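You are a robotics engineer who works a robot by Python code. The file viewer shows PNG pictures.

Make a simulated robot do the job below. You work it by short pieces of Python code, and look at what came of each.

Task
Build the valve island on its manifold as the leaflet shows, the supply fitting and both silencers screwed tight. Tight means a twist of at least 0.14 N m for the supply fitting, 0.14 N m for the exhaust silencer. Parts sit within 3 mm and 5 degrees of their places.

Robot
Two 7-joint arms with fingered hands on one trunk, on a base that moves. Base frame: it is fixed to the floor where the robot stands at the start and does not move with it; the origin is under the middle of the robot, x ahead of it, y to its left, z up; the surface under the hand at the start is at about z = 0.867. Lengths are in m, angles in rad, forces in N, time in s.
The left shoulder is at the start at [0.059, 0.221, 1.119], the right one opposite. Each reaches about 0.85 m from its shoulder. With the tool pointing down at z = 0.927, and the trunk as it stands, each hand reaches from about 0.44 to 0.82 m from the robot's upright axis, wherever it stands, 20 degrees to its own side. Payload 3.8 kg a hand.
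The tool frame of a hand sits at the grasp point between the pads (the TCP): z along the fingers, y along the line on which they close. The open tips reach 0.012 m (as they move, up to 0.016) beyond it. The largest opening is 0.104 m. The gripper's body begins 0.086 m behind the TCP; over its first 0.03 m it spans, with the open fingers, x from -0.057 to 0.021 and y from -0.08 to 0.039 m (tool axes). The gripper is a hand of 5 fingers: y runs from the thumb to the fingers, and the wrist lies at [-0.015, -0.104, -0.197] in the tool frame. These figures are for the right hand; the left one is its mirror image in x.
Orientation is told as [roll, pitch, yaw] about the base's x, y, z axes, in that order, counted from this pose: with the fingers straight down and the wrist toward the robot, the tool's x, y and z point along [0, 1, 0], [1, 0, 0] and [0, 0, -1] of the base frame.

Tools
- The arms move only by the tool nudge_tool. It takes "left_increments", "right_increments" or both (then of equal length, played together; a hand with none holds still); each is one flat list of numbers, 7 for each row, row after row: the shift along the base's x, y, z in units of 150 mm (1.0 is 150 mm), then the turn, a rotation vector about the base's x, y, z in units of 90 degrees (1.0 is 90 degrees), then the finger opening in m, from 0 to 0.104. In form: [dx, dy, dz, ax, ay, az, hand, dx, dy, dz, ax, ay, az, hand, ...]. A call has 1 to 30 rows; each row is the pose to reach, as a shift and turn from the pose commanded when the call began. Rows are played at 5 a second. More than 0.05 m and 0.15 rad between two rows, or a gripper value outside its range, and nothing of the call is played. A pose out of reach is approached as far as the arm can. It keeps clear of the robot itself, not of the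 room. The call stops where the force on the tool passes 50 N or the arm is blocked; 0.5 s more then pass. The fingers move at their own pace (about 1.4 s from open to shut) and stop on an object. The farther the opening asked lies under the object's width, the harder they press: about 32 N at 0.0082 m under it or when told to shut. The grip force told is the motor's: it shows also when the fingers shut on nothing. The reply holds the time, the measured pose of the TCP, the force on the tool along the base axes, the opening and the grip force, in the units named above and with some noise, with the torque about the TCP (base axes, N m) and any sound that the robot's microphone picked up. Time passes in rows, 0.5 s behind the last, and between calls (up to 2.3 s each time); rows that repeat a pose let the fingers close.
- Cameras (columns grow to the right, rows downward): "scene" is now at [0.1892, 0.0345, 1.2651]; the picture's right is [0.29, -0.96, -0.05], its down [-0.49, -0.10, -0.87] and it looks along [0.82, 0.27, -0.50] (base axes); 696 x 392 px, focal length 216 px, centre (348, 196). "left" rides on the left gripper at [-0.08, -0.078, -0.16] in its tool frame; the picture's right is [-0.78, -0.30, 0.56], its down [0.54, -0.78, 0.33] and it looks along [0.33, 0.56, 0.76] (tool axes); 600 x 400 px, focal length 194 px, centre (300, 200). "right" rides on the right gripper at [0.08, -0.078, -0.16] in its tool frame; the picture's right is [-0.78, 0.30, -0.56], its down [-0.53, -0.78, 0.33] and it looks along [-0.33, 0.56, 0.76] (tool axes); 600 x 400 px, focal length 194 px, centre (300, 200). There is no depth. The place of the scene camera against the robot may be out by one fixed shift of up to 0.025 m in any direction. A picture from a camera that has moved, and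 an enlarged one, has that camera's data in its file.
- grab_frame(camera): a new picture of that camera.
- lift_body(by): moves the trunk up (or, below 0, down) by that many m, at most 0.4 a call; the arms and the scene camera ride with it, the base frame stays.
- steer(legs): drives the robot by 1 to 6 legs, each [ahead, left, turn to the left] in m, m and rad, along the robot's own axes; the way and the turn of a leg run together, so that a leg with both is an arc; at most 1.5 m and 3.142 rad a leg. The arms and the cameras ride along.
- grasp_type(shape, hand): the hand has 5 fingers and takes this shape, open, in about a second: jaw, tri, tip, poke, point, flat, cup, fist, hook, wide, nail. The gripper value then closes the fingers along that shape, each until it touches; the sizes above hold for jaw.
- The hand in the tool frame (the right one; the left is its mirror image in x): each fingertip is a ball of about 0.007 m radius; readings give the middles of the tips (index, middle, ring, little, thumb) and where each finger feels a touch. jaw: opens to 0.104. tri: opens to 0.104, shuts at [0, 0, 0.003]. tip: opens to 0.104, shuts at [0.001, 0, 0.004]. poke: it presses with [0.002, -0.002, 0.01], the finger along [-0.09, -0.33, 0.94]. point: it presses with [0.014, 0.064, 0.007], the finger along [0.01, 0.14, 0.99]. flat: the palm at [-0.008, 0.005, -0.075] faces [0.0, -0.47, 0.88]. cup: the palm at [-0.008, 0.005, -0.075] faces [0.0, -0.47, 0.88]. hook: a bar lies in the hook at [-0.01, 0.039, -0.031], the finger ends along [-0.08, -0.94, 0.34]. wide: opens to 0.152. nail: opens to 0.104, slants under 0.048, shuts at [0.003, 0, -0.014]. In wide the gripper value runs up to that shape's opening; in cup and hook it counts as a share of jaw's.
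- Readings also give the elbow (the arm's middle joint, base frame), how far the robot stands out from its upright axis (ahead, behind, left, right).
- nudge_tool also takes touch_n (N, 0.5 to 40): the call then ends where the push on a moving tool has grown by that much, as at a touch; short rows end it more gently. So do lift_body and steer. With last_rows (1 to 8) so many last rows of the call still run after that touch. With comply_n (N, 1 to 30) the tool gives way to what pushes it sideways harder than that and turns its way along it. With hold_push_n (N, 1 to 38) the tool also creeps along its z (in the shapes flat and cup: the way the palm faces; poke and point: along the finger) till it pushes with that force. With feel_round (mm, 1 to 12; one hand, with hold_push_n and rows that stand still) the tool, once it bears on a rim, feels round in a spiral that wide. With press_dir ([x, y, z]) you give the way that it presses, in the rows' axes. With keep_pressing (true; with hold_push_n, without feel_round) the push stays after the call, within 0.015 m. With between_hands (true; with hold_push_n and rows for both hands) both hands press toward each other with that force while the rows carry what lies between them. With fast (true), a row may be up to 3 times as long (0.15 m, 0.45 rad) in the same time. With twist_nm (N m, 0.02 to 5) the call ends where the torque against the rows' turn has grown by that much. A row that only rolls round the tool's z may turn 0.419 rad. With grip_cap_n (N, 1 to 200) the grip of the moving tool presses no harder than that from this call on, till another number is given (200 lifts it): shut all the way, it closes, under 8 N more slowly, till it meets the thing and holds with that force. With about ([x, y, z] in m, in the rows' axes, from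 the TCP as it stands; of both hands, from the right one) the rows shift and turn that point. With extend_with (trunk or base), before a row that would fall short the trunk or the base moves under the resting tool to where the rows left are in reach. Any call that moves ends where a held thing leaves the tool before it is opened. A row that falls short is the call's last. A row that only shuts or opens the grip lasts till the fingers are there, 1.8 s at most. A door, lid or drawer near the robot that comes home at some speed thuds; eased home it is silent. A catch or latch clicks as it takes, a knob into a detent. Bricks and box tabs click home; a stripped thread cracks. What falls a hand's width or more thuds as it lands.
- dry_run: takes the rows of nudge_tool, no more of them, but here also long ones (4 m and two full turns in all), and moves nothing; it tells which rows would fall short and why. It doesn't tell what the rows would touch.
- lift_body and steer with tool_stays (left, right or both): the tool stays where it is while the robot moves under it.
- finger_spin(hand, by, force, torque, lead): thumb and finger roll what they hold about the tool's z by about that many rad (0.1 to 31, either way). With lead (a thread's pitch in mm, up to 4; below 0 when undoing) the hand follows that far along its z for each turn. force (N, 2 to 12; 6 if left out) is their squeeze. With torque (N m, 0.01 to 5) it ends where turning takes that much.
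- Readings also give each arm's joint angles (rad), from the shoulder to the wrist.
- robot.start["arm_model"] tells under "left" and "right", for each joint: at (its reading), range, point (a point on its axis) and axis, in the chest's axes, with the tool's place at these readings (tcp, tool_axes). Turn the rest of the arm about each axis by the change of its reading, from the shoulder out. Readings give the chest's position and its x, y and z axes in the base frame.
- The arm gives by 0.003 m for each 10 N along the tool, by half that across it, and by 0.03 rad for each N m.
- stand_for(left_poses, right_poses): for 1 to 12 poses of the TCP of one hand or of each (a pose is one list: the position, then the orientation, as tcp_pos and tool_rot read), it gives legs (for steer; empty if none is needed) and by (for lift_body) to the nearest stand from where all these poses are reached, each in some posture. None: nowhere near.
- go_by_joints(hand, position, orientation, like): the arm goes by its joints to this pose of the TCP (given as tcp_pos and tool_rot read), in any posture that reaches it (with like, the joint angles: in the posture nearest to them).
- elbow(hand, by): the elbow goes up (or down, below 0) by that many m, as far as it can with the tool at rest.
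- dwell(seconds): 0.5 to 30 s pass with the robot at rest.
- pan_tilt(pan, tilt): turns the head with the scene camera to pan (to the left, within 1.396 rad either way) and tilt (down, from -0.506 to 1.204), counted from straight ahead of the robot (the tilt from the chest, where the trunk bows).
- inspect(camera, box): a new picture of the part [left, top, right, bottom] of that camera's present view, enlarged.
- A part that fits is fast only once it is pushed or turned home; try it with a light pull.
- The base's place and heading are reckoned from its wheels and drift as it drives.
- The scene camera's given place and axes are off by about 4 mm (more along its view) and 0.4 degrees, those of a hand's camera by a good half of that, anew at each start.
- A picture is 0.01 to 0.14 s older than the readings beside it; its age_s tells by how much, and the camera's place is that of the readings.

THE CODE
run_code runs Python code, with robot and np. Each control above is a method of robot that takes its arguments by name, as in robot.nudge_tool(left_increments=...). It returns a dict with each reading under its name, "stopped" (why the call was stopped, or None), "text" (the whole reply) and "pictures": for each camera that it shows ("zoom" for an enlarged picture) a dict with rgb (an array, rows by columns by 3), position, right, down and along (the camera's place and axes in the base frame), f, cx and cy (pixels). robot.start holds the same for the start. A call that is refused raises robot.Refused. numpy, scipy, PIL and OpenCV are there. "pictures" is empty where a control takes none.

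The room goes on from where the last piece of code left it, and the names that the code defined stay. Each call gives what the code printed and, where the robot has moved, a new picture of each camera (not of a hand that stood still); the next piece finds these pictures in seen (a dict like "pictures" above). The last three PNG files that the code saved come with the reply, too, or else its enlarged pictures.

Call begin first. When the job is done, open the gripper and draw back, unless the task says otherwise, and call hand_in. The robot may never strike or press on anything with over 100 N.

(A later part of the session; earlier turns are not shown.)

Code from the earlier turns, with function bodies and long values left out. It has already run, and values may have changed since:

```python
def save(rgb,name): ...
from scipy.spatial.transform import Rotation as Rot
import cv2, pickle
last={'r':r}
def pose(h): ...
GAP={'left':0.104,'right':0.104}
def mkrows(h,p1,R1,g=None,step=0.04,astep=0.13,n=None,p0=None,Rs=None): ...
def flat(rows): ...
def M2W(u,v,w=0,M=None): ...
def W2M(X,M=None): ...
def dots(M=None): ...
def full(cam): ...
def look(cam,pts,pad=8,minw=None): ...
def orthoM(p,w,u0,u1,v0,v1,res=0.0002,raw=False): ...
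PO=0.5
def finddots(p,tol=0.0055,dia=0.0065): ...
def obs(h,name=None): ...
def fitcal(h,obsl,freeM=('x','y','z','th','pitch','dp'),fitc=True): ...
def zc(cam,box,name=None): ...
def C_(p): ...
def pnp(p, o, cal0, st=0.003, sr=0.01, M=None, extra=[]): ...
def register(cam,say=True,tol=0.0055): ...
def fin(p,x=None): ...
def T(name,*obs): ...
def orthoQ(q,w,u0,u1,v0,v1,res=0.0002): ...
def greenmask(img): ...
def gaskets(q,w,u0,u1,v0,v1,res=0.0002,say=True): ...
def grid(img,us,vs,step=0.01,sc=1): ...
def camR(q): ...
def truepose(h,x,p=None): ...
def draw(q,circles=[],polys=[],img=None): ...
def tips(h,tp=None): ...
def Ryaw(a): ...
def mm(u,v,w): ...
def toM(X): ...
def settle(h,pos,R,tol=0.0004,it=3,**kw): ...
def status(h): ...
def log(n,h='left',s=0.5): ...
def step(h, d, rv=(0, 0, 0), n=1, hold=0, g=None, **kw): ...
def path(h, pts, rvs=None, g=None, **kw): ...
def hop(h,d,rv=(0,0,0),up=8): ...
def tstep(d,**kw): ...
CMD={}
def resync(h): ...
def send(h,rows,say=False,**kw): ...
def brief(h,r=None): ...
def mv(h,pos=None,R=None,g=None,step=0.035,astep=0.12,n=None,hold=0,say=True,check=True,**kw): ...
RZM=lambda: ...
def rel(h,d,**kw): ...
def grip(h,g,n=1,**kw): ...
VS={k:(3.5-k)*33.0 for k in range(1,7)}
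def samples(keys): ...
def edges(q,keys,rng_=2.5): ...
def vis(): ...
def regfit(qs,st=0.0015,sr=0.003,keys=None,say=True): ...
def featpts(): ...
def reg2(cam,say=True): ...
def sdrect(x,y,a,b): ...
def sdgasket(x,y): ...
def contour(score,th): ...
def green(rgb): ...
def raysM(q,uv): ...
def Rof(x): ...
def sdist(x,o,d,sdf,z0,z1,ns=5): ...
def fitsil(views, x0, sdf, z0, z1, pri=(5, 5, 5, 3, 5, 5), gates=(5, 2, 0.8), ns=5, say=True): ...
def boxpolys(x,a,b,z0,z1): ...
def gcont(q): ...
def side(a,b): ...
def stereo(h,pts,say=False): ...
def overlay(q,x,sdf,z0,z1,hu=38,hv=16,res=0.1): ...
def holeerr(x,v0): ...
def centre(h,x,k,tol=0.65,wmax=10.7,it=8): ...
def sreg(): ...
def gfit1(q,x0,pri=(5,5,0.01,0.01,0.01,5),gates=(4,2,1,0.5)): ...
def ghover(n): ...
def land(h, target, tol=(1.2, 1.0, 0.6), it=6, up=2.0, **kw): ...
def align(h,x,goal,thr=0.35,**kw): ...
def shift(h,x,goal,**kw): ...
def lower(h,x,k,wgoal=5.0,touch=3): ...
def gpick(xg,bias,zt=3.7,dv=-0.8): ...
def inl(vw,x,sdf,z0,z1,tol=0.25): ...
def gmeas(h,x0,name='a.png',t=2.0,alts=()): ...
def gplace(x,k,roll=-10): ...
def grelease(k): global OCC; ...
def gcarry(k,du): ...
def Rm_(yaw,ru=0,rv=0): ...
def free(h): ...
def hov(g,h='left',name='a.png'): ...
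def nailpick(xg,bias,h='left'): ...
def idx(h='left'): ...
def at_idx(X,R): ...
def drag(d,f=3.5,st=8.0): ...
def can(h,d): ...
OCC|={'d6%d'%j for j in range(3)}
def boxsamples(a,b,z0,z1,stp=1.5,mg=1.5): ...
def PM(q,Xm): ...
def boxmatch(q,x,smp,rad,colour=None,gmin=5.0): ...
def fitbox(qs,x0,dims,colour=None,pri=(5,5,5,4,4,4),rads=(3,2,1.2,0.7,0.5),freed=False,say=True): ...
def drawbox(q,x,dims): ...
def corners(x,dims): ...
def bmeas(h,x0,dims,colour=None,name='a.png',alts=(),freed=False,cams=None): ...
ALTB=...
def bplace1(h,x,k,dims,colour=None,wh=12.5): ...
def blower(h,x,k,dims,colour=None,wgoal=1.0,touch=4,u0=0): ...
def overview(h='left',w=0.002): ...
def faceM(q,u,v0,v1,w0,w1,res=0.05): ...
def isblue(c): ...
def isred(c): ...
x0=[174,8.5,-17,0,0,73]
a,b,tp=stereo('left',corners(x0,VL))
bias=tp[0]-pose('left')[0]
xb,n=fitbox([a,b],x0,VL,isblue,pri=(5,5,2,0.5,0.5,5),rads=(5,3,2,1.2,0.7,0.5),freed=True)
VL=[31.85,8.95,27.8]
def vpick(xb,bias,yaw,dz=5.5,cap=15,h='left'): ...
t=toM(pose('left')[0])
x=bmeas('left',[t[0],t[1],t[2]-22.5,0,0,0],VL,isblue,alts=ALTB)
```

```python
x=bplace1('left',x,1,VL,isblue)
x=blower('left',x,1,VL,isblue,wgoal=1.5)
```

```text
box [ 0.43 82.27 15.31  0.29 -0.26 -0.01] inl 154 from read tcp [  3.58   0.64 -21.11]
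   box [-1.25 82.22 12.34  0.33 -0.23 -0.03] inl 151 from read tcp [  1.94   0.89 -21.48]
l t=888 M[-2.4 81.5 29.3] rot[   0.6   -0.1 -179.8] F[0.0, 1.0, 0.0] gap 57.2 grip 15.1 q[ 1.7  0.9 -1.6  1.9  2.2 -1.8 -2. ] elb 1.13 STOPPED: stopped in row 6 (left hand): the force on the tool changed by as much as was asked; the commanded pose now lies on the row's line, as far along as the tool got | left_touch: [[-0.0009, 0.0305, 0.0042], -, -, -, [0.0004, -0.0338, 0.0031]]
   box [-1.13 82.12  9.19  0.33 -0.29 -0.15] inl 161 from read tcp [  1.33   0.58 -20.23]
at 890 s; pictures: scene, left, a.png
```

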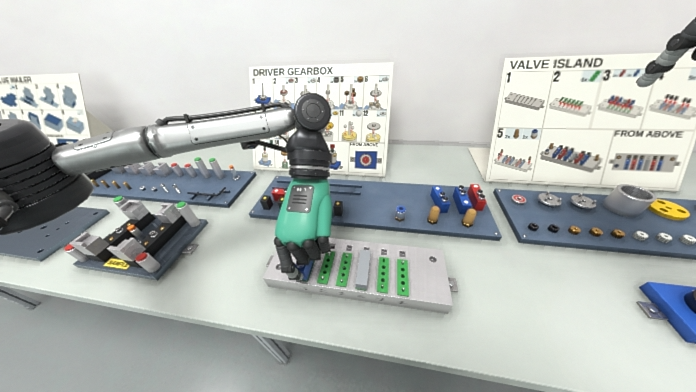

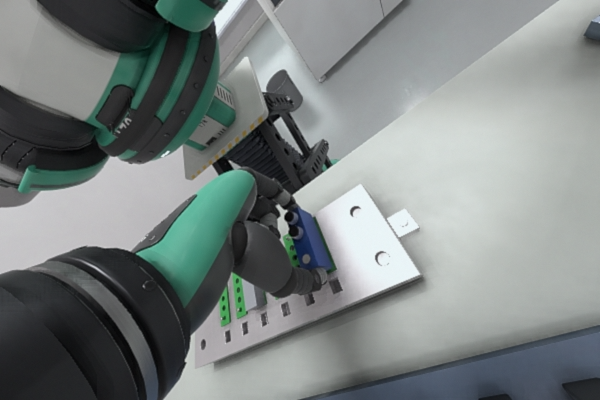

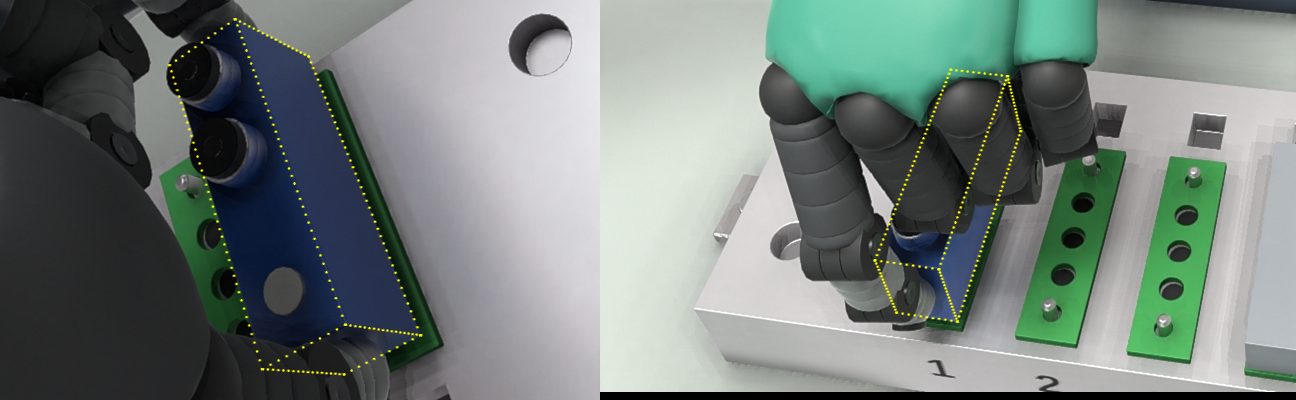

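```python
def seat(h,x,k,dims,colour,wseat=3.3,it=4,u0=0,touch=5):
    for i in range(it):
        if x[2]<wseat+1.2: return x
        if np.hypot(x[0]-u0,x[1]-VS[k])>0.5: shift(h,x,[u0,VS[k],x[2]+0.7],n=2,say=False); x=x.copy(); x[:3]=[u0,VS[k],x[2]+0.7]
        d=np.array([0,0,wseat-2-x[2]]); rel(h,d,step=0.0012,touch_n=touch)
        x0=x.copy(); x0[2]=max(wseat,toM(pose(h)[0])[2]-last['dz'])
        x=bmeas(h,x0,dims,colour,alts=ALTB)
    return x
last['dz']=20.8
x=seat('left',x,1,VL,isblue)
```

```text
l t=895 M[-1.6 81.5 23.9] rot[   0.6    0.1 -179.8] F[-0.1, 0.1, 2.4] gap 57.1 grip 14.8 q[ 1.7  0.9 -1.6  1.9  2.1 -1.8 -2. ] elb 1.12 STOPPED: stopped in row 8 (left hand): the force on the tool changed by as much as was asked; the commanded pose now lies on the row's line, as far along as the tool got | heard: snap | left_touch: [[-0.0011, 0.0303, 0.0039], -, -, -, [-0.0002, -0.0343, 0.0034]]
   box [ 0.14 82.68  3.52  1.   -0.27 -0.12] inl 141 from read tcp [  1.69   1.15 -20.4 ]
at 897 s; pictures: scene, left, a.png
```

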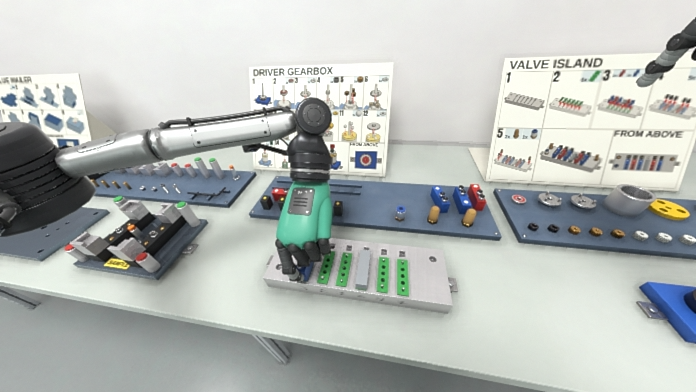

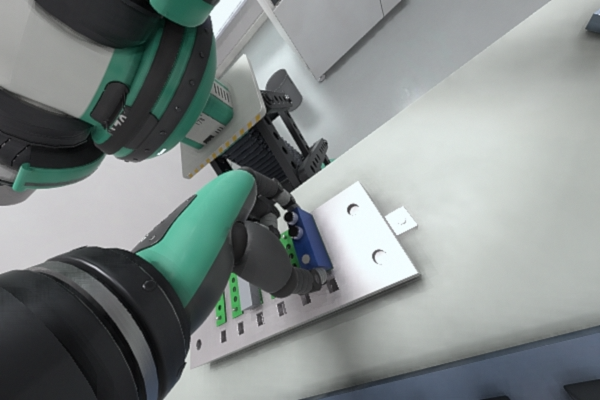

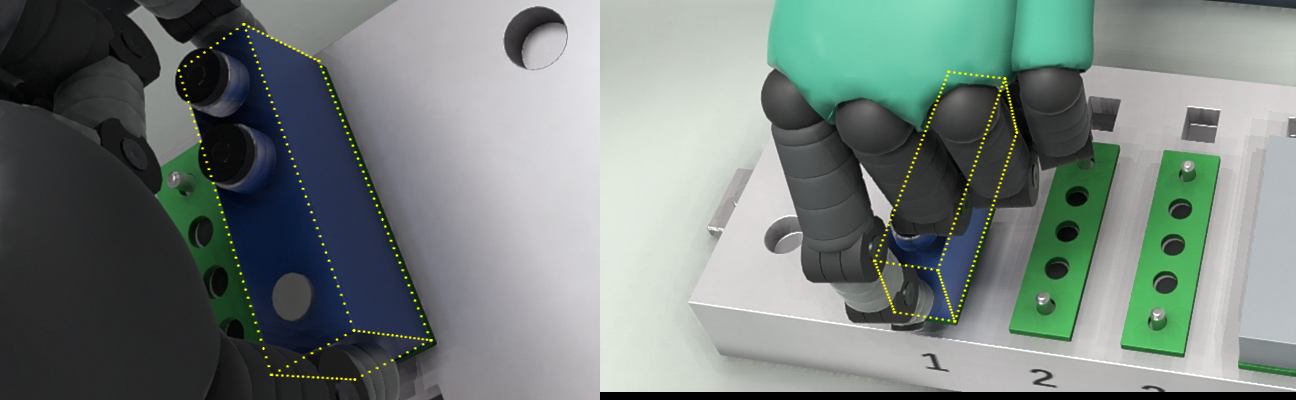

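```python
def vrelease(h='left',g=0.08):
    grip(h,g,n=2); assert free(h)
    rel(h,(0,0,24),step=0.008,say=False); rel(h,(0,0,35),step=0.015,say=False)
def vhover(x0,yaw,colour,h='left',g=0.08):
    mv(h,mm(x0[0],x0[1],85),R=Ryaw(yaw),g=g,say=False); mv(h,mm(x0[0],x0[1],50),step=0.015)
    a,b,tp=stereo(h,corners(x0,VL)); bias=tp[0]-pose(h)[0]
    xb,n=fitbox([a,b],x0,VL,colour,pri=(5,5,2,0.5,0.5,5),rads=(5,3,2,1.2,0.7,0.5))
    xb,n=fitbox([a],xb,VL,colour,pri=(5,5,1,0.3,0.3,5),rads=(1.2,0.7,0.5))
    save(side(drawbox(a,xb,VL),drawbox(b,xb,VL)),'a.png'); print('   bias',np.round(bias*1000,1)); return xb,bias
vrelease()
save(look('scene',[mm(0,VS[1],15)])['rgb'],'b.png')
mv('left',mm(100,140,90),R=Ryaw(-130),say=False)
xb,bias=vhover([182.5,203,-17,0,0,92],-88,isred)
```

```text
l t=900 M[-1.8 81.6 23.3] rot[   0.6    0.1 -179.8] F[0.19, -0.18, 0.73] gap 79.6 grip 0.0 q[ 1.7  0.9 -1.6  1.9  2.1 -1.8 -2. ] elb 1.12
l t=908 M[183.2 202.6  48.6] rot[  0.1   0.1 -87.9] F[0.1, 0.4, 0.5] gap 79.6 grip 0.0 q[ 1.7  1.1 -1.5  1.4  2.2 -1.4 -1.2] elb 1.13
   box [182.6  202.43 -17.68  -0.61  -0.14  87.99] n [155, 137] inl 277 med 0.054 
   box [182.6  202.35 -17.8   -0.46   0.03  87.98] n [157] inl 155 med 0.017 
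   bias [ 1.3 -1.4 -0.9]
at 910 s; pictures: scene, left, b.png, a.png
```

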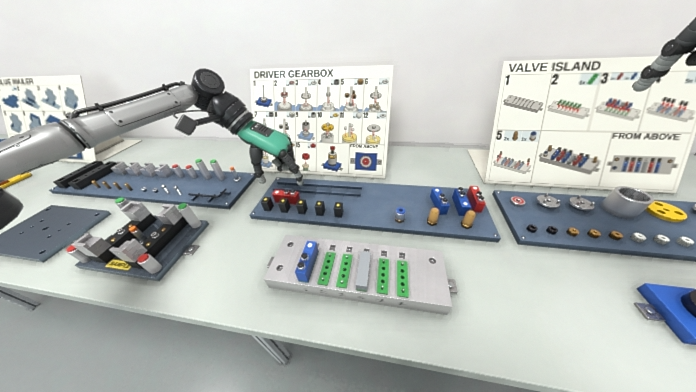

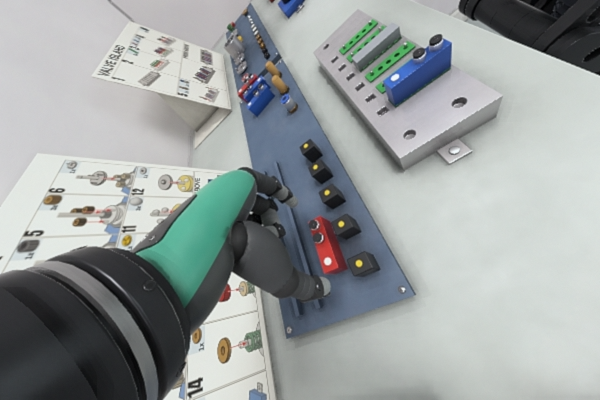

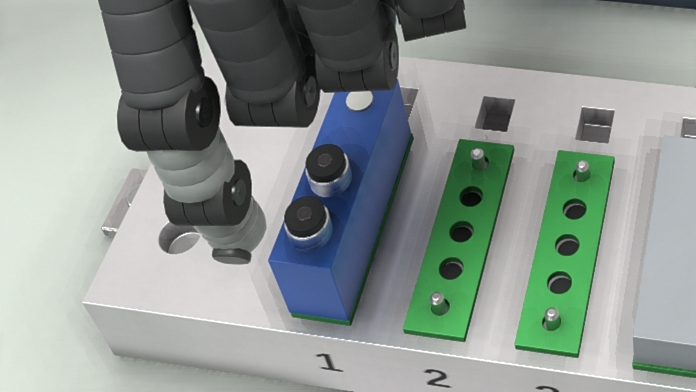

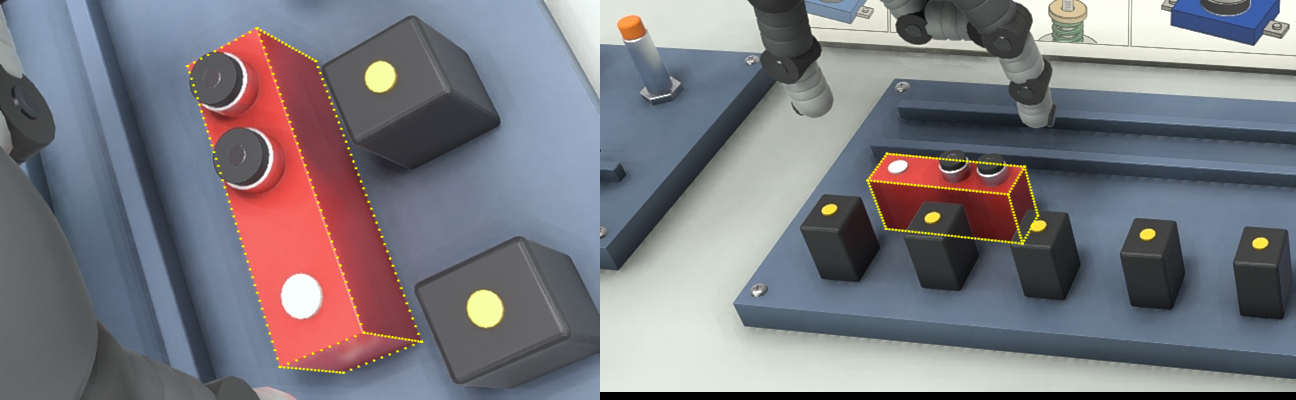

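```python
def vcarry(k,colour,yaw=-180,via=None):
    rel('left',(0,0,55),step=0.015,say=False)
    if via is not None: mv('left',mm(*via[:3]),R=Ryaw(via[3]),astep=0.1,say=False)
    mv('left',mm(30,VS[k],80),R=Ryaw(yaw),astep=0.1,say=False)
    mv('left',mm(-1.5 if yaw<-90 else 1.5,VS[k],70),step=0.015,say=False)
    mv('left',mm(-1.5 if yaw<-90 else 1.5,VS[k],46),step=0.012)
    t=toM(pose('left')[0])
    return bmeas('left',[t[0]+(1.8 if yaw<-90 else -1.8),t[1]+0.8,t[2]-22,0,0,0],VL,colour,alts=ALTB)
vpick(xb,bias,xb[5]-180)
x=vcarry(2,isred); print(last['r']['chest position'])
```

```text
land 0 [ 0.9 -0.6  0.4]
l t=917 M[182.2 203.6   5. ] rot[  0.1   0.1 -91.6] F[-0.08, -0.06, 0.08] gap 57.8 grip 15.0 q[ 1.7  1.1 -1.6  1.3  2.2 -1.3 -1.4] elb 1.12 | left_touch: [[0.0003, 0.0321, 0.004], -, -, -, [0.0004, -0.0327, 0.0029]]
l t=919 M[181.5 204.6  23.9] rot[  0.1   0.1 -91.6] F[-0.08, 0.13, -0.62] gap 57.8 grip 14.6 q[ 1.7  1.1 -1.6  1.3  2.2 -1.4 -1.3] elb 1.13 | left_touch: [[0.0002, 0.0315, 0.0042], -, -, -, [0.0001, -0.0316, 0.0038]]
l t=926 M[-1.8 49.2 45.2] rot[   0.    -0.2 -179.7] F[0.0, -0.3, -1.0] gap 57.8 grip 15.1 q[ 1.8  0.8 -1.6  1.8  2.2 -1.8 -1.9] elb 1.13 | left_touch: [[-0.0001, 0.0317, 0.0033], -, -, -, [-0.0006, -0.0321, 0.0032]]
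   box [ 0.09 49.91 23.09  4.23 -1.59  0.8 ] inl 100 from read tcp [  1.44   0.97 -21.53]
[0.1009, 0.0681, 1.1295]
at 928 s; pictures: scene, left, a.png
```

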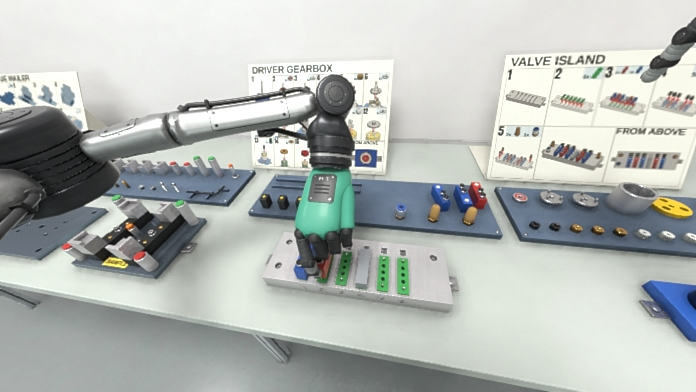

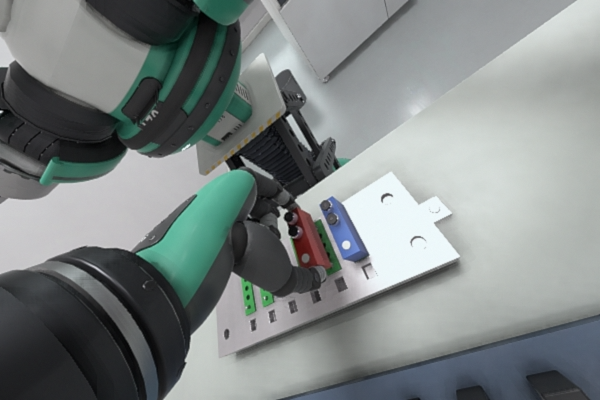

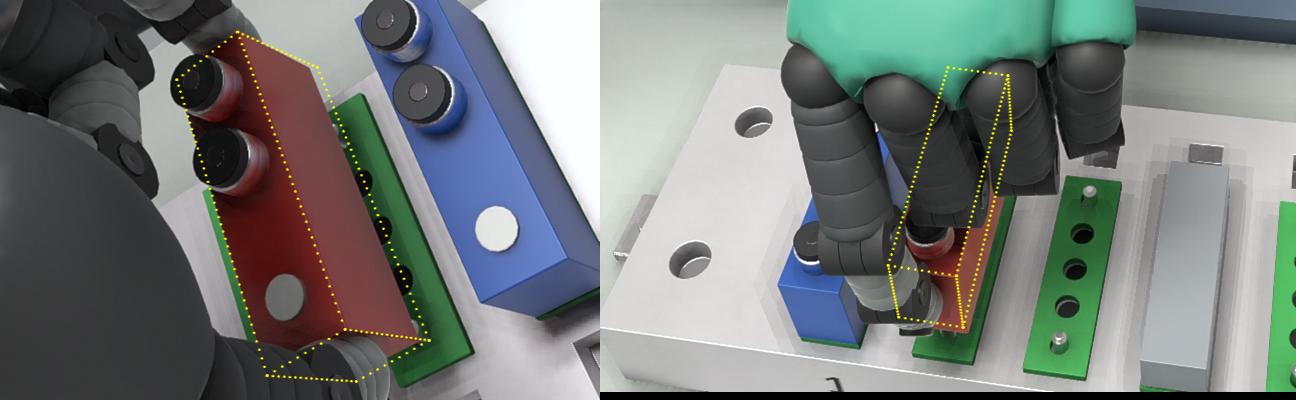

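```python
def isred(c): return c[0]>1.22*c[1] and c[0]>1.22*c[2] and c[0]>40
x=bmeas('left',[0,50,23.5,0,0,0],VL,isred,alts=ALTB)
reg2('left')
```

```text
box [-1.66 47.03 21.59  0.71  0.59 -0.63] inl 159 from read tcp [ -0.31  -1.91 -23.03]
   edges 57 inl 55 med 0.064 x [-1.62 -0.62 -0.02] [-0.03  0.14  0.07]
at 934 s; pictures: scene, a.png
```

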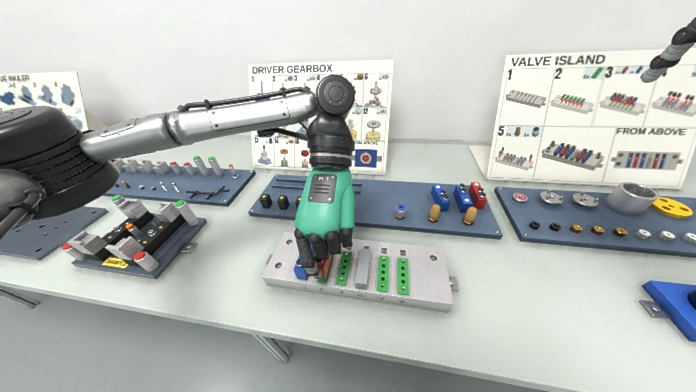

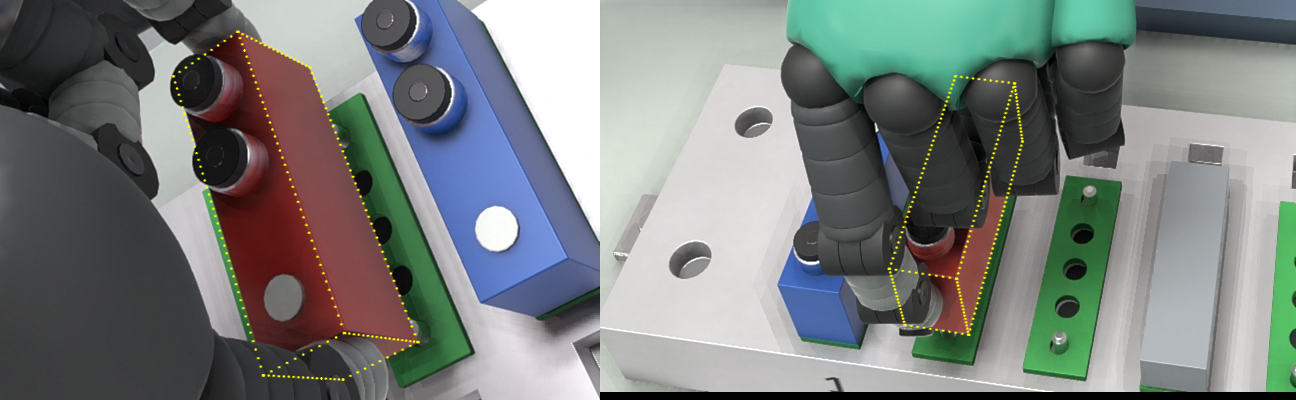

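```python
a,b=last['ab']
fitbox([a],[0,82.5,3.3,0,0,0],VL,isblue,pri=(5,5,0.01,0.01,0.01,5))
fitbox([b],[0,82.5,3.3,0,0,0],VL,isblue,pri=(5,5,0.01,0.01,0.01,5))
xa,_=fitbox([a],x,VL,isred); xa2,_=fitbox([a],[0,50,23.5,0,0,0],VL,isred)
up=lambda im:cv2.resize(im,None,fx=2,fy=2,interpolation=cv2.INTER_CUBIC)
save(side(up(drawbox(a,xa,VL)[:,150:470]),up(drawbox(b,xa,VL)[:,220:480])),'a.png')
```

```text
box [-0.18 82.43  3.3   0.   -0.   -0.16] n [114] inl 108 med 0.067 
   box [-0.02 82.33  3.3  -0.   -0.   -0.78] n [69] inl 62 med 0.069 
   box [-3.08 46.   18.96  1.18  1.1  -0.8 ] n [142] inl 127 med 0.040 
   box [-3.11 45.99 18.94  1.18  1.13 -0.81] n [141] inl 126 med 0.039
at 934 s; pictures: a.png
```

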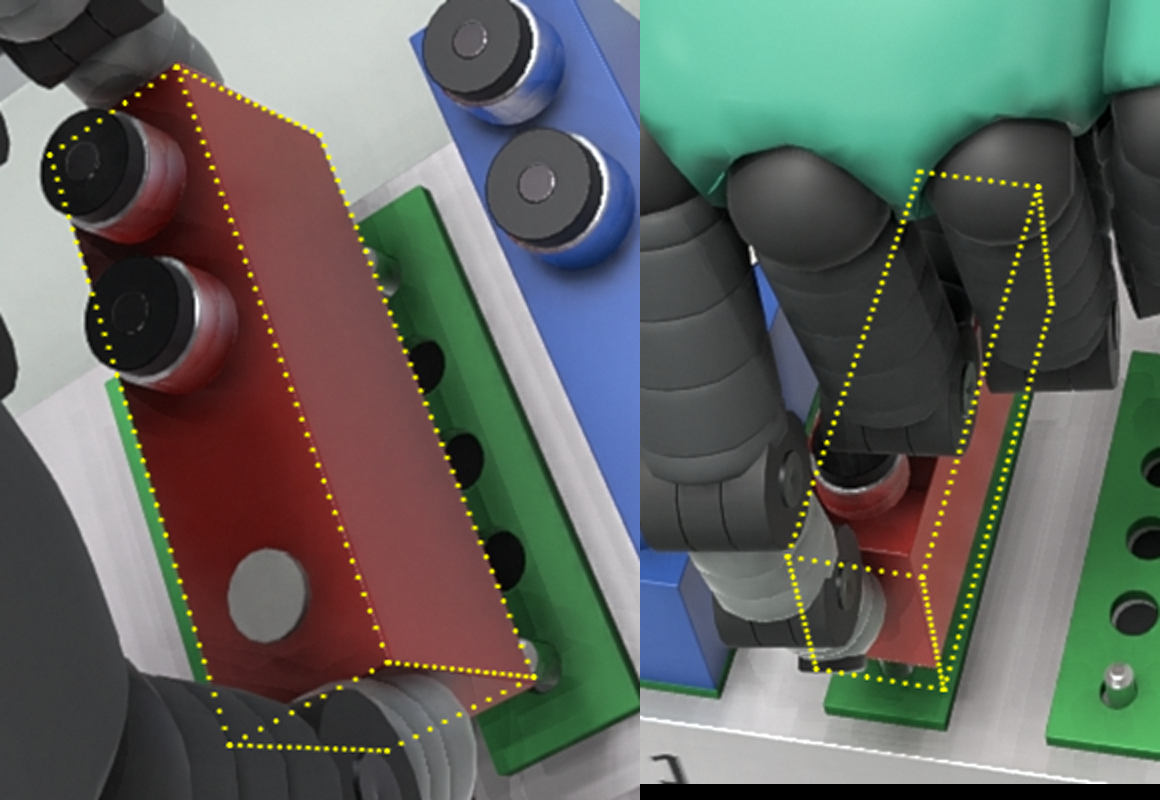

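```python
def bmeas(h,x0,dims,colour=None,name='a.png',alts=(),freed=True,pri=(5,5,5,4,4,4)):
    a,b,tp=stereo(h,corners(x0,dims)); best=None
    for dx in [np.zeros(6)]+[np.array(d_,float) for d_ in alts]:
        x,n=fitbox([a,b],np.array(x0,float)+dx,dims,colour,say=False,freed=freed,pri=pri)
        if best is None or n>best[0]: best=(n,x)
    n,x=best; save(side(up(drawbox(a,x,dims)[:,130:470]),up(drawbox(b,x,dims)[:,200:500])),name); last['ab']=(a,b)
    print('   box',np.round(x,2),'inl',n,'from read tcp',np.round(x[:3]-toM(pose(h)[0]),2)); return x
fitbox([a,b],[-1,48.3,23,0,0,0],VL,isred,freed=True)
x=bmeas('left',[-1,48.3,23,0,0,0],VL,isred,alts=ALTB)
```

```text
box [-1.84 46.94 20.8   0.1   0.74 -0.65] n [147, 61] inl 184 med 0.034 [31.85  8.69 28.58]
   box [-1.45 47.48 21.38  0.42  0.13  0.13] inl 194 from read tcp [ -0.1   -1.46 -23.24]
at 938 s; pictures: scene, a.png
```

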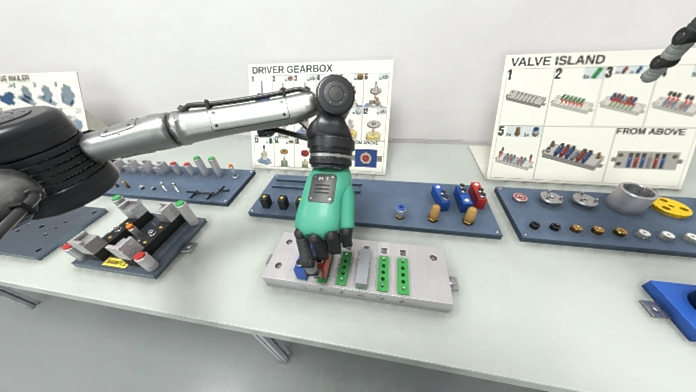

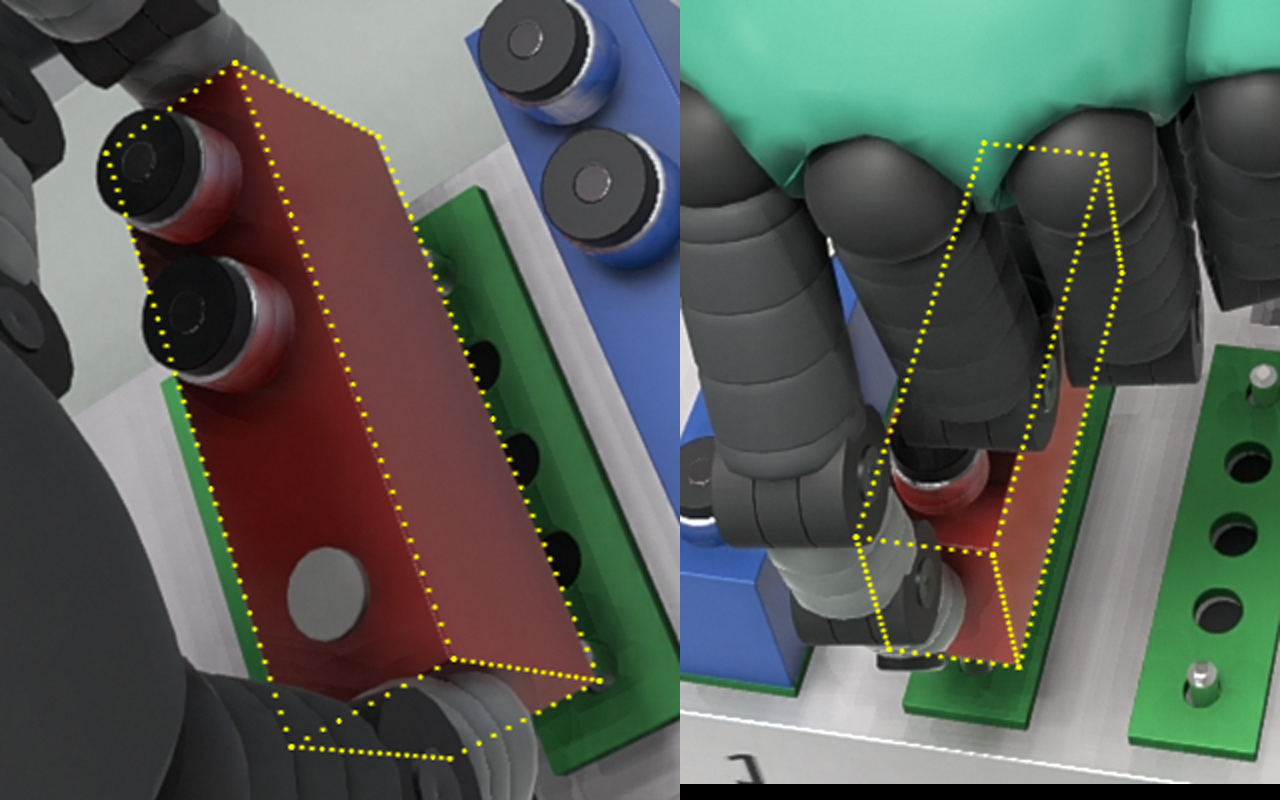

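```python
def vplace(x,k,colour):
    off=toM(pose('left')[0])-x[:3]; last['dz']=off[2]
    if abs(x[5])>0.8 or abs(x[4])>1.5 or abs(x[3])>2: align('left',x,[0,VS[k],13,0,0,0],step=0.004,say=False)
    else: shift('left',x,[0,VS[k],13],step=0.004,say=False)
    x=bmeas('left',np.r_[toM(pose('left')[0])-off,0,0,0],VL,colour,alts=ALTB[2:6],pri=(5,5,5,1.5,1.5,2))
    x=blower('left',x,k,VL,colour,wgoal=1.3,touch=5)
    return x
x=vplace(x,2,isred)
```

```text
box [ 0.27 49.14 12.12  0.13 -0.4  -0.8 ] inl 198 from read tcp [  0.44  -1.97 -23.2 ]
l t=947 M[-0.5 50.1 32.2] rot[   0.1    0.2 -179.8] F[0.7, -0.2, 0.0] gap 57.6 grip 15.1 q[ 1.7  0.8 -1.6  1.9  2.2 -1.8 -1.9] elb 1.12 STOPPED: stopped in row 7 (left hand): the force on the tool changed by as much as was asked; the commanded pose now lies on the row's line, as far along as the tool got | left_touch: [[0.0002, 0.0308, 0.0038], -, -, -, [-0.0002, -0.0332, 0.0023]]
   box [-0.54 49.64  7.98  0.65 -0.41 -0.43] inl 191 from read tcp [ -0.03  -0.41 -24.24]
at 949 s; pictures: scene, left, a.png
```

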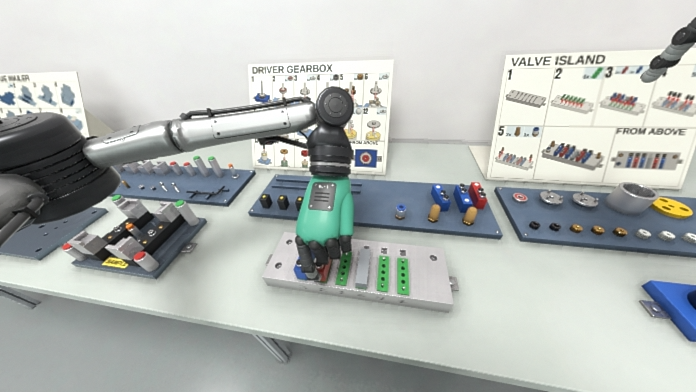

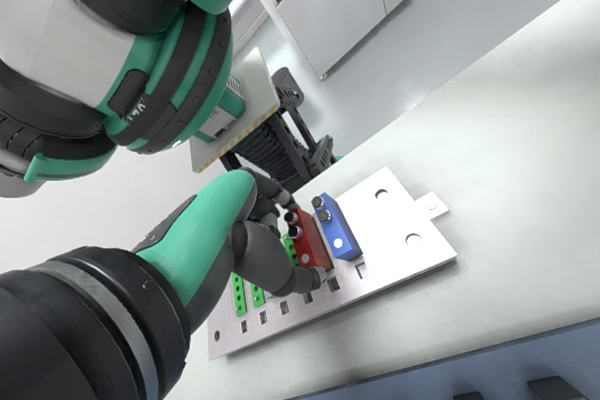

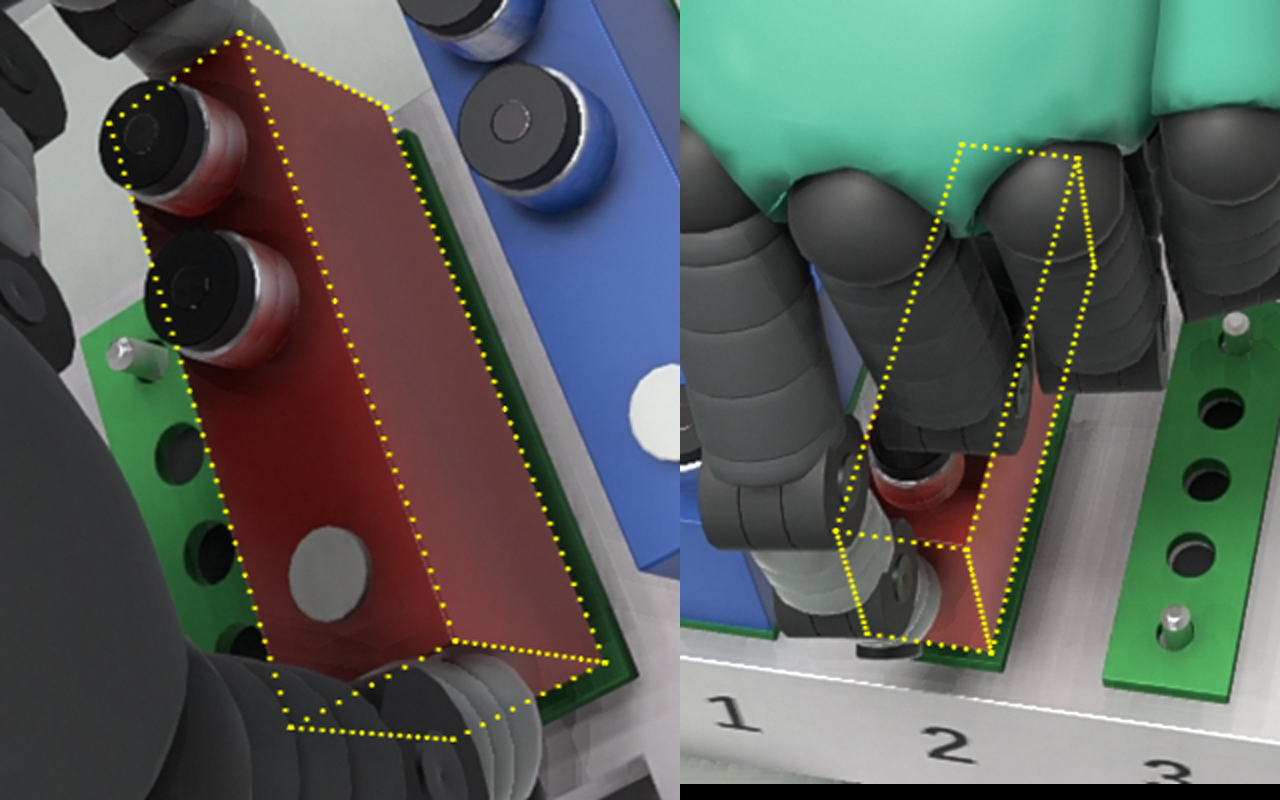

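```python
last['dz']=23.7
x=seat('left',x,2,VL,isred,touch=6)
```

```text
l t=953 M[ 0.3 50.  26.4] rot[   0.1    0.2 -179.8] F[-0.2, 0.8, 2.0] gap 57.2 grip 14.8 q[ 1.7  0.8 -1.6  1.9  2.2 -1.8 -1.9] elb 1.12 | left_touch: [[0.0009, 0.0315, 0.0047], -, -, -, [0.0002, -0.0317, 0.0037]]
   box [-0.12 49.27  2.92  0.23 -0.48 -0.11] inl 195 from read tcp [ -0.42  -0.77 -23.5 ]
at 955 s; pictures: scene, left, a.png
```

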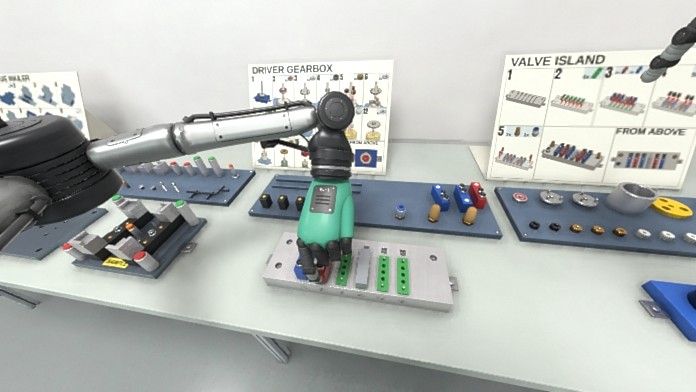

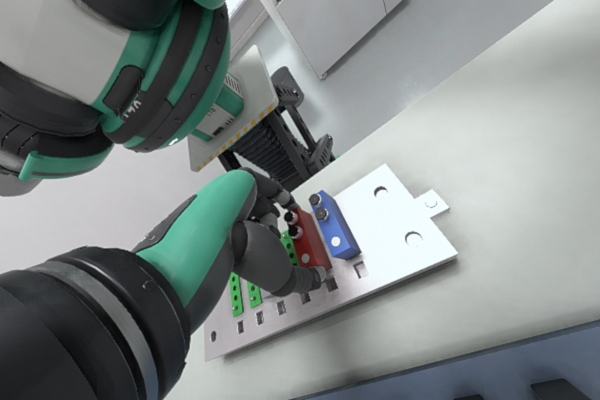

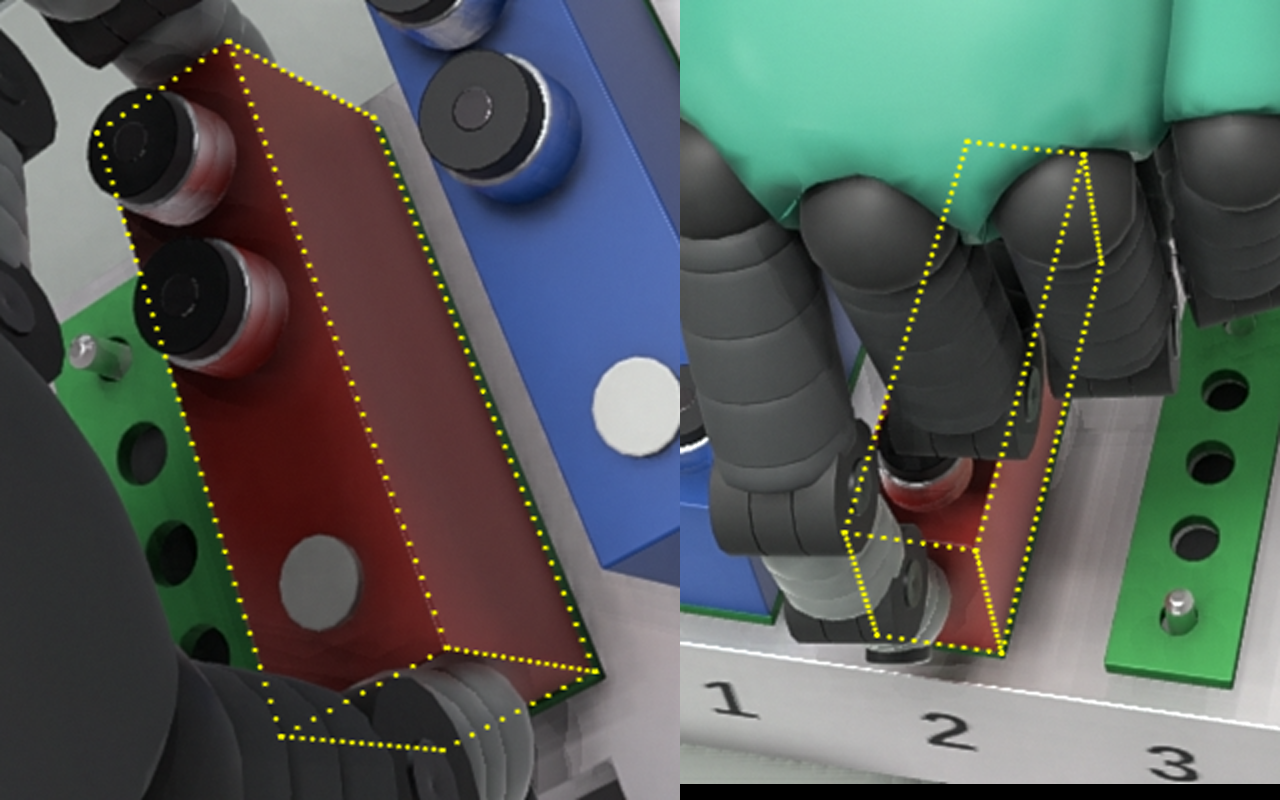

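```python
def press(h,f,n=8):
    r=send(h,[[0]*6+[GAP[h]]]*n,say=True,hold_push_n=f); return 'snap' in r['text']
press('left',7)
```

```text
l t=959 M[ 0.6 50.2 26.4] rot[   0.1    0.2 -179.8] F[0.41, 1.04, 5.83] gap 57.2 grip 14.5 q[ 1.7  0.8 -1.6  1.9  2.2 -1.8 -1.9] elb 1.12 | heard: snap | left_touch: [[0.0002, 0.0327, 0.0038], -, -, -, [-0.0006, -0.0322, 0.0035]]
at 959 s; pictures: scene
```

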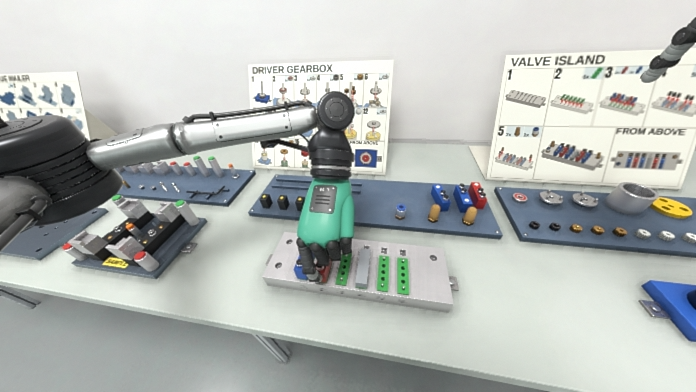

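```python
vrelease()
mv('left',mm(120,-60,100),R=Ryaw(-100),say=False)
mv('left',mm(225,-160,90),R=Ryaw(-80))
pts=[mm(135,-140,-17),mm(270,-140,10),mm(135,-270,-17),mm(270,-270,10)]
a,b,tp=stereo('left',pts,say=True)
save(side(a['rgb'],b['rgb']),'a.png')
save(side(grid(*orthoQ(a,0.0105,0.125,0.275,-0.28,-0.14,0.00025)),grid(*orthoQ(b,0.0105,0.125,0.275,-0.28,-0.14,0.00025))),'b.png')
```

```text
l t=963 M[ 0.8 50.2 26.5] rot[   0.1    0.2 -179.8] F[-0.1, 0.21, 0.3] gap 79.7 grip 0.0 q[ 1.7  0.8 -1.6  1.9  2.2 -1.8 -1.9] elb 1.12
l t=970 M[ 227.7 -157.2   89.4] rot[  0.2  -0.1 -80.3] F[-0.1, 1.0, 0.0] gap 79.7 grip 0.0 q[ 1.9  0.3 -1.6  1.1  2.  -1.1 -0.6] elb 1.16
   edges 18 inl 18 med 0.035 x [ 0.27 -0.5  -0.26] [0.05 0.04 0.  ]
   edges 61 inl 61 med 0.033 x [-0.28 -0.41 -0.22] [-0.05  0.03 -0.  ]
at 972 s; pictures: scene, left, a.png, b.png
```

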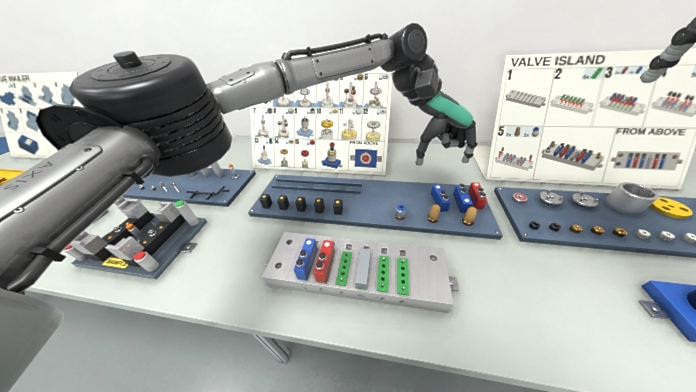

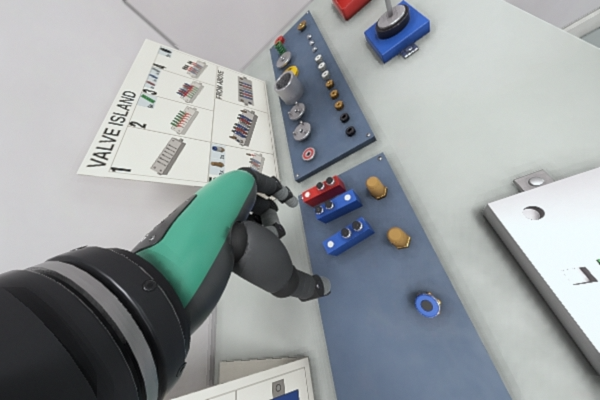

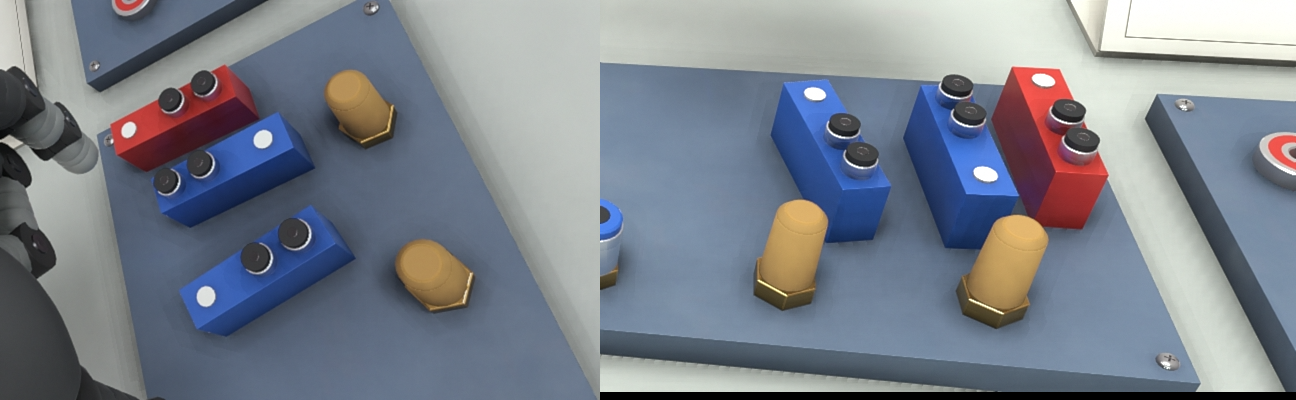

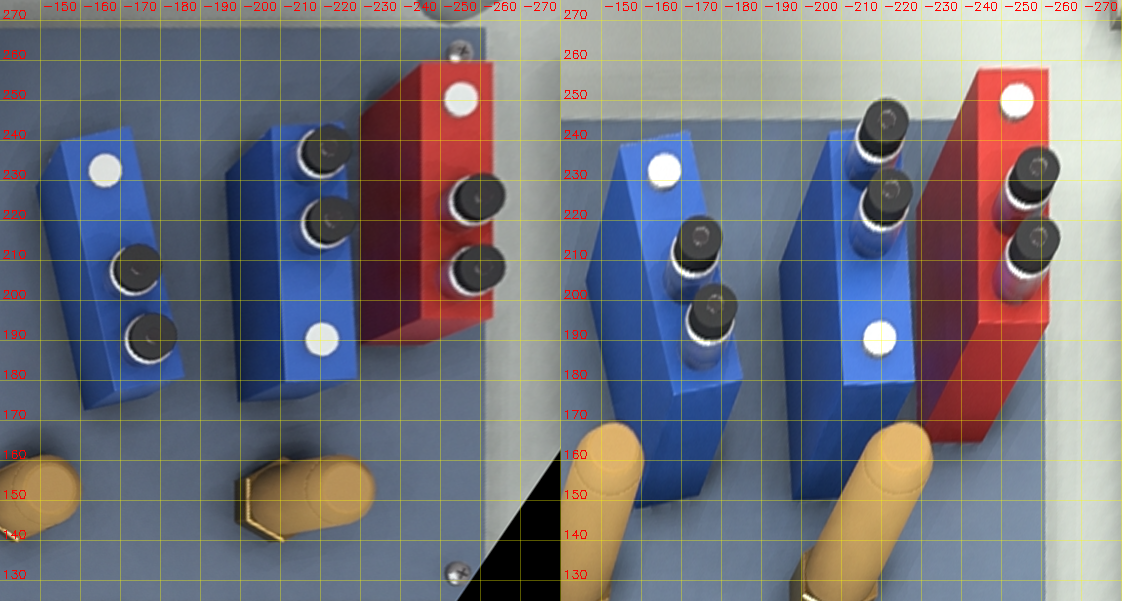

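```python
xC,_=fitbox([a,b],[210,-171,-17.3,0,0,12.5],VL,isblue,pri=(5,5,1,0.3,0.3,5))
xD,_=fitbox([a,b],[211.7,-218.5,-17.3,0,0,3.3],VL,isblue,pri=(5,5,1,0.3,0.3,5))
xE,_=fitbox([a,b],[227.5,-254,-17.3,0,0,0],VL,isred,pri=(5,5,1,0.3,0.3,5))
def chk(h,seq):
    k=CMD[h]; rows=[]; p_,R_=k['p'],k['R']
    for pos,yaw in seq:
        R1=Ryaw(yaw); rv=Rot.from_matrix(R1@R_.T).as_rotvec(); n=int(max(1,np.ceil(np.linalg.norm(rv)/0.4),np.ceil(np.linalg.norm(mm(*pos)-p_)/0.12)))
        for i in range(1,n+1):
            pi=p_+(mm(*pos)-p_)*i/n; Ri=Rot.from_rotvec(rv*i/n).as_matrix()@R_
            rows.append(list((pi-k['p'])/0.15)+list(Rot.from_matrix(Ri@k['R'].T).as_rotvec()/(np.pi/2))+[GAP[h]])
        p_,R_=mm(*pos),R1
    print(seq[-1],len(rows),robot.dry_run(**{h+'_increments':flat(rows)})['text'].split('\n')[0])
chk('left',[((210,-171,5),-77.5)])
chk('left',[((215,-75,5),0)])
chk('left',[((227,-254,5),0)])
chk('left',[((227,-254,5),-90)])
chk('left',[((212,-218,5),-87)])
chk('left',[((227,-254,60),0),((0,-49.5,60),0),((0,-49.5,25),0)])
chk('left',[((0,-82.5,25),-180)])
```

```text
box [ 211.68 -171.23  -19.75   -0.37    0.43   12.04] n [158, 146] inl 230 med 0.071 
   box [ 211.8  -218.2   -17.96   -0.39    0.06    3.21] n [71, 148] inl 192 med 0.038 
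   box [ 227.23 -253.73  -18.13   -0.22   -0.01   -0.02] n [62, 159] inl 180 med 0.086 
((210, -171, 5), -77.5) 1 every row is in reach
((215, -75, 5), 0) 4 every row is in reach
((227, -254, 5), 0) 4 every row is in reach
((227, -254, 5), -90) 2 every row is in reach
((212, -218, 5), -87) 1 every row is in reach
((0, -49.5, 25), 0) 8 every row is in reach
((0, -82.5, 25), -180) 5 every row is in reach
at 974 s; pictures: scene
```

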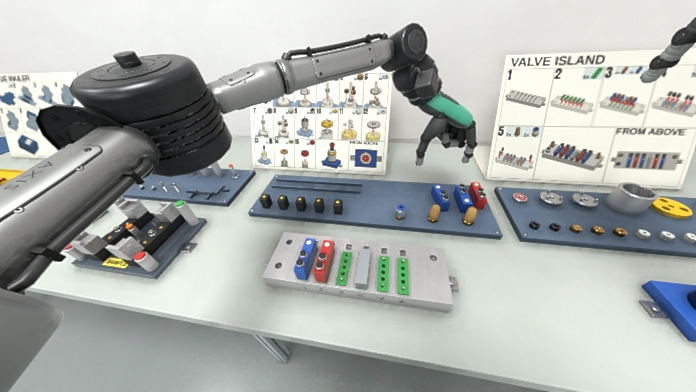

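```python
def apick(xb,bias,yaw,dz=5.0,cap=15,h='left'):
    R=Rm_(yaw); tgt=mm(xb[0],xb[1],xb[2]+28-dz)-bias+R@np.array([0.0005,0.0006,0])
    mv(h,tgt+[0,0,0.025],R=R,step=0.01,say=False); mv(h,tgt,step=0.005,touch_n=4,say=False)
    for i in range(5):
        e=R.T@(pose(h)[0]-tgt)*1000
        if abs(e[0])<1.2 and abs(e[1])<2 and abs(e[2])<2: break
        d=tgt-CMD[h]['p']; send(h,[list((d+[0,0,0.002])/0.15)+[0,0,0,GAP[h]],list(d/0.15)+[0,0,0,GAP[h]]],touch_n=4)
    print('   land',i,np.round(e,1))
    grip(h,0.0,n=6,grip_cap_n=cap); w0=toM(pose(h)[0])[2]
    rel(h,(0,0,20),step=0.005,hold=3); return w0
xb,bias=vhover([210.3,-171,-17.5,0,0,12.3],-77.7,isblue,g=0.030)
```

```text
l t=978 M[ 208.7 -172.7   50.7] rot[  0.2  -0.2 -78.1] F[0.1, -0.5, 0.4] gap 29.7 grip 0.0 q[ 1.8  0.3 -1.7  1.2  2.  -0.9 -0.5] elb 1.15
   box [ 211.57 -170.94  -19.12   -0.13   -0.16   12.59] n [135, 150] inl 206 med 0.084 
   box [ 210.82 -170.38  -16.52   -0.28   -0.17   12.34] n [136] inl 132 med 0.017 
   bias [-0.7 -0.2  1.8]
at 980 s; pictures: scene, left, a.png
```

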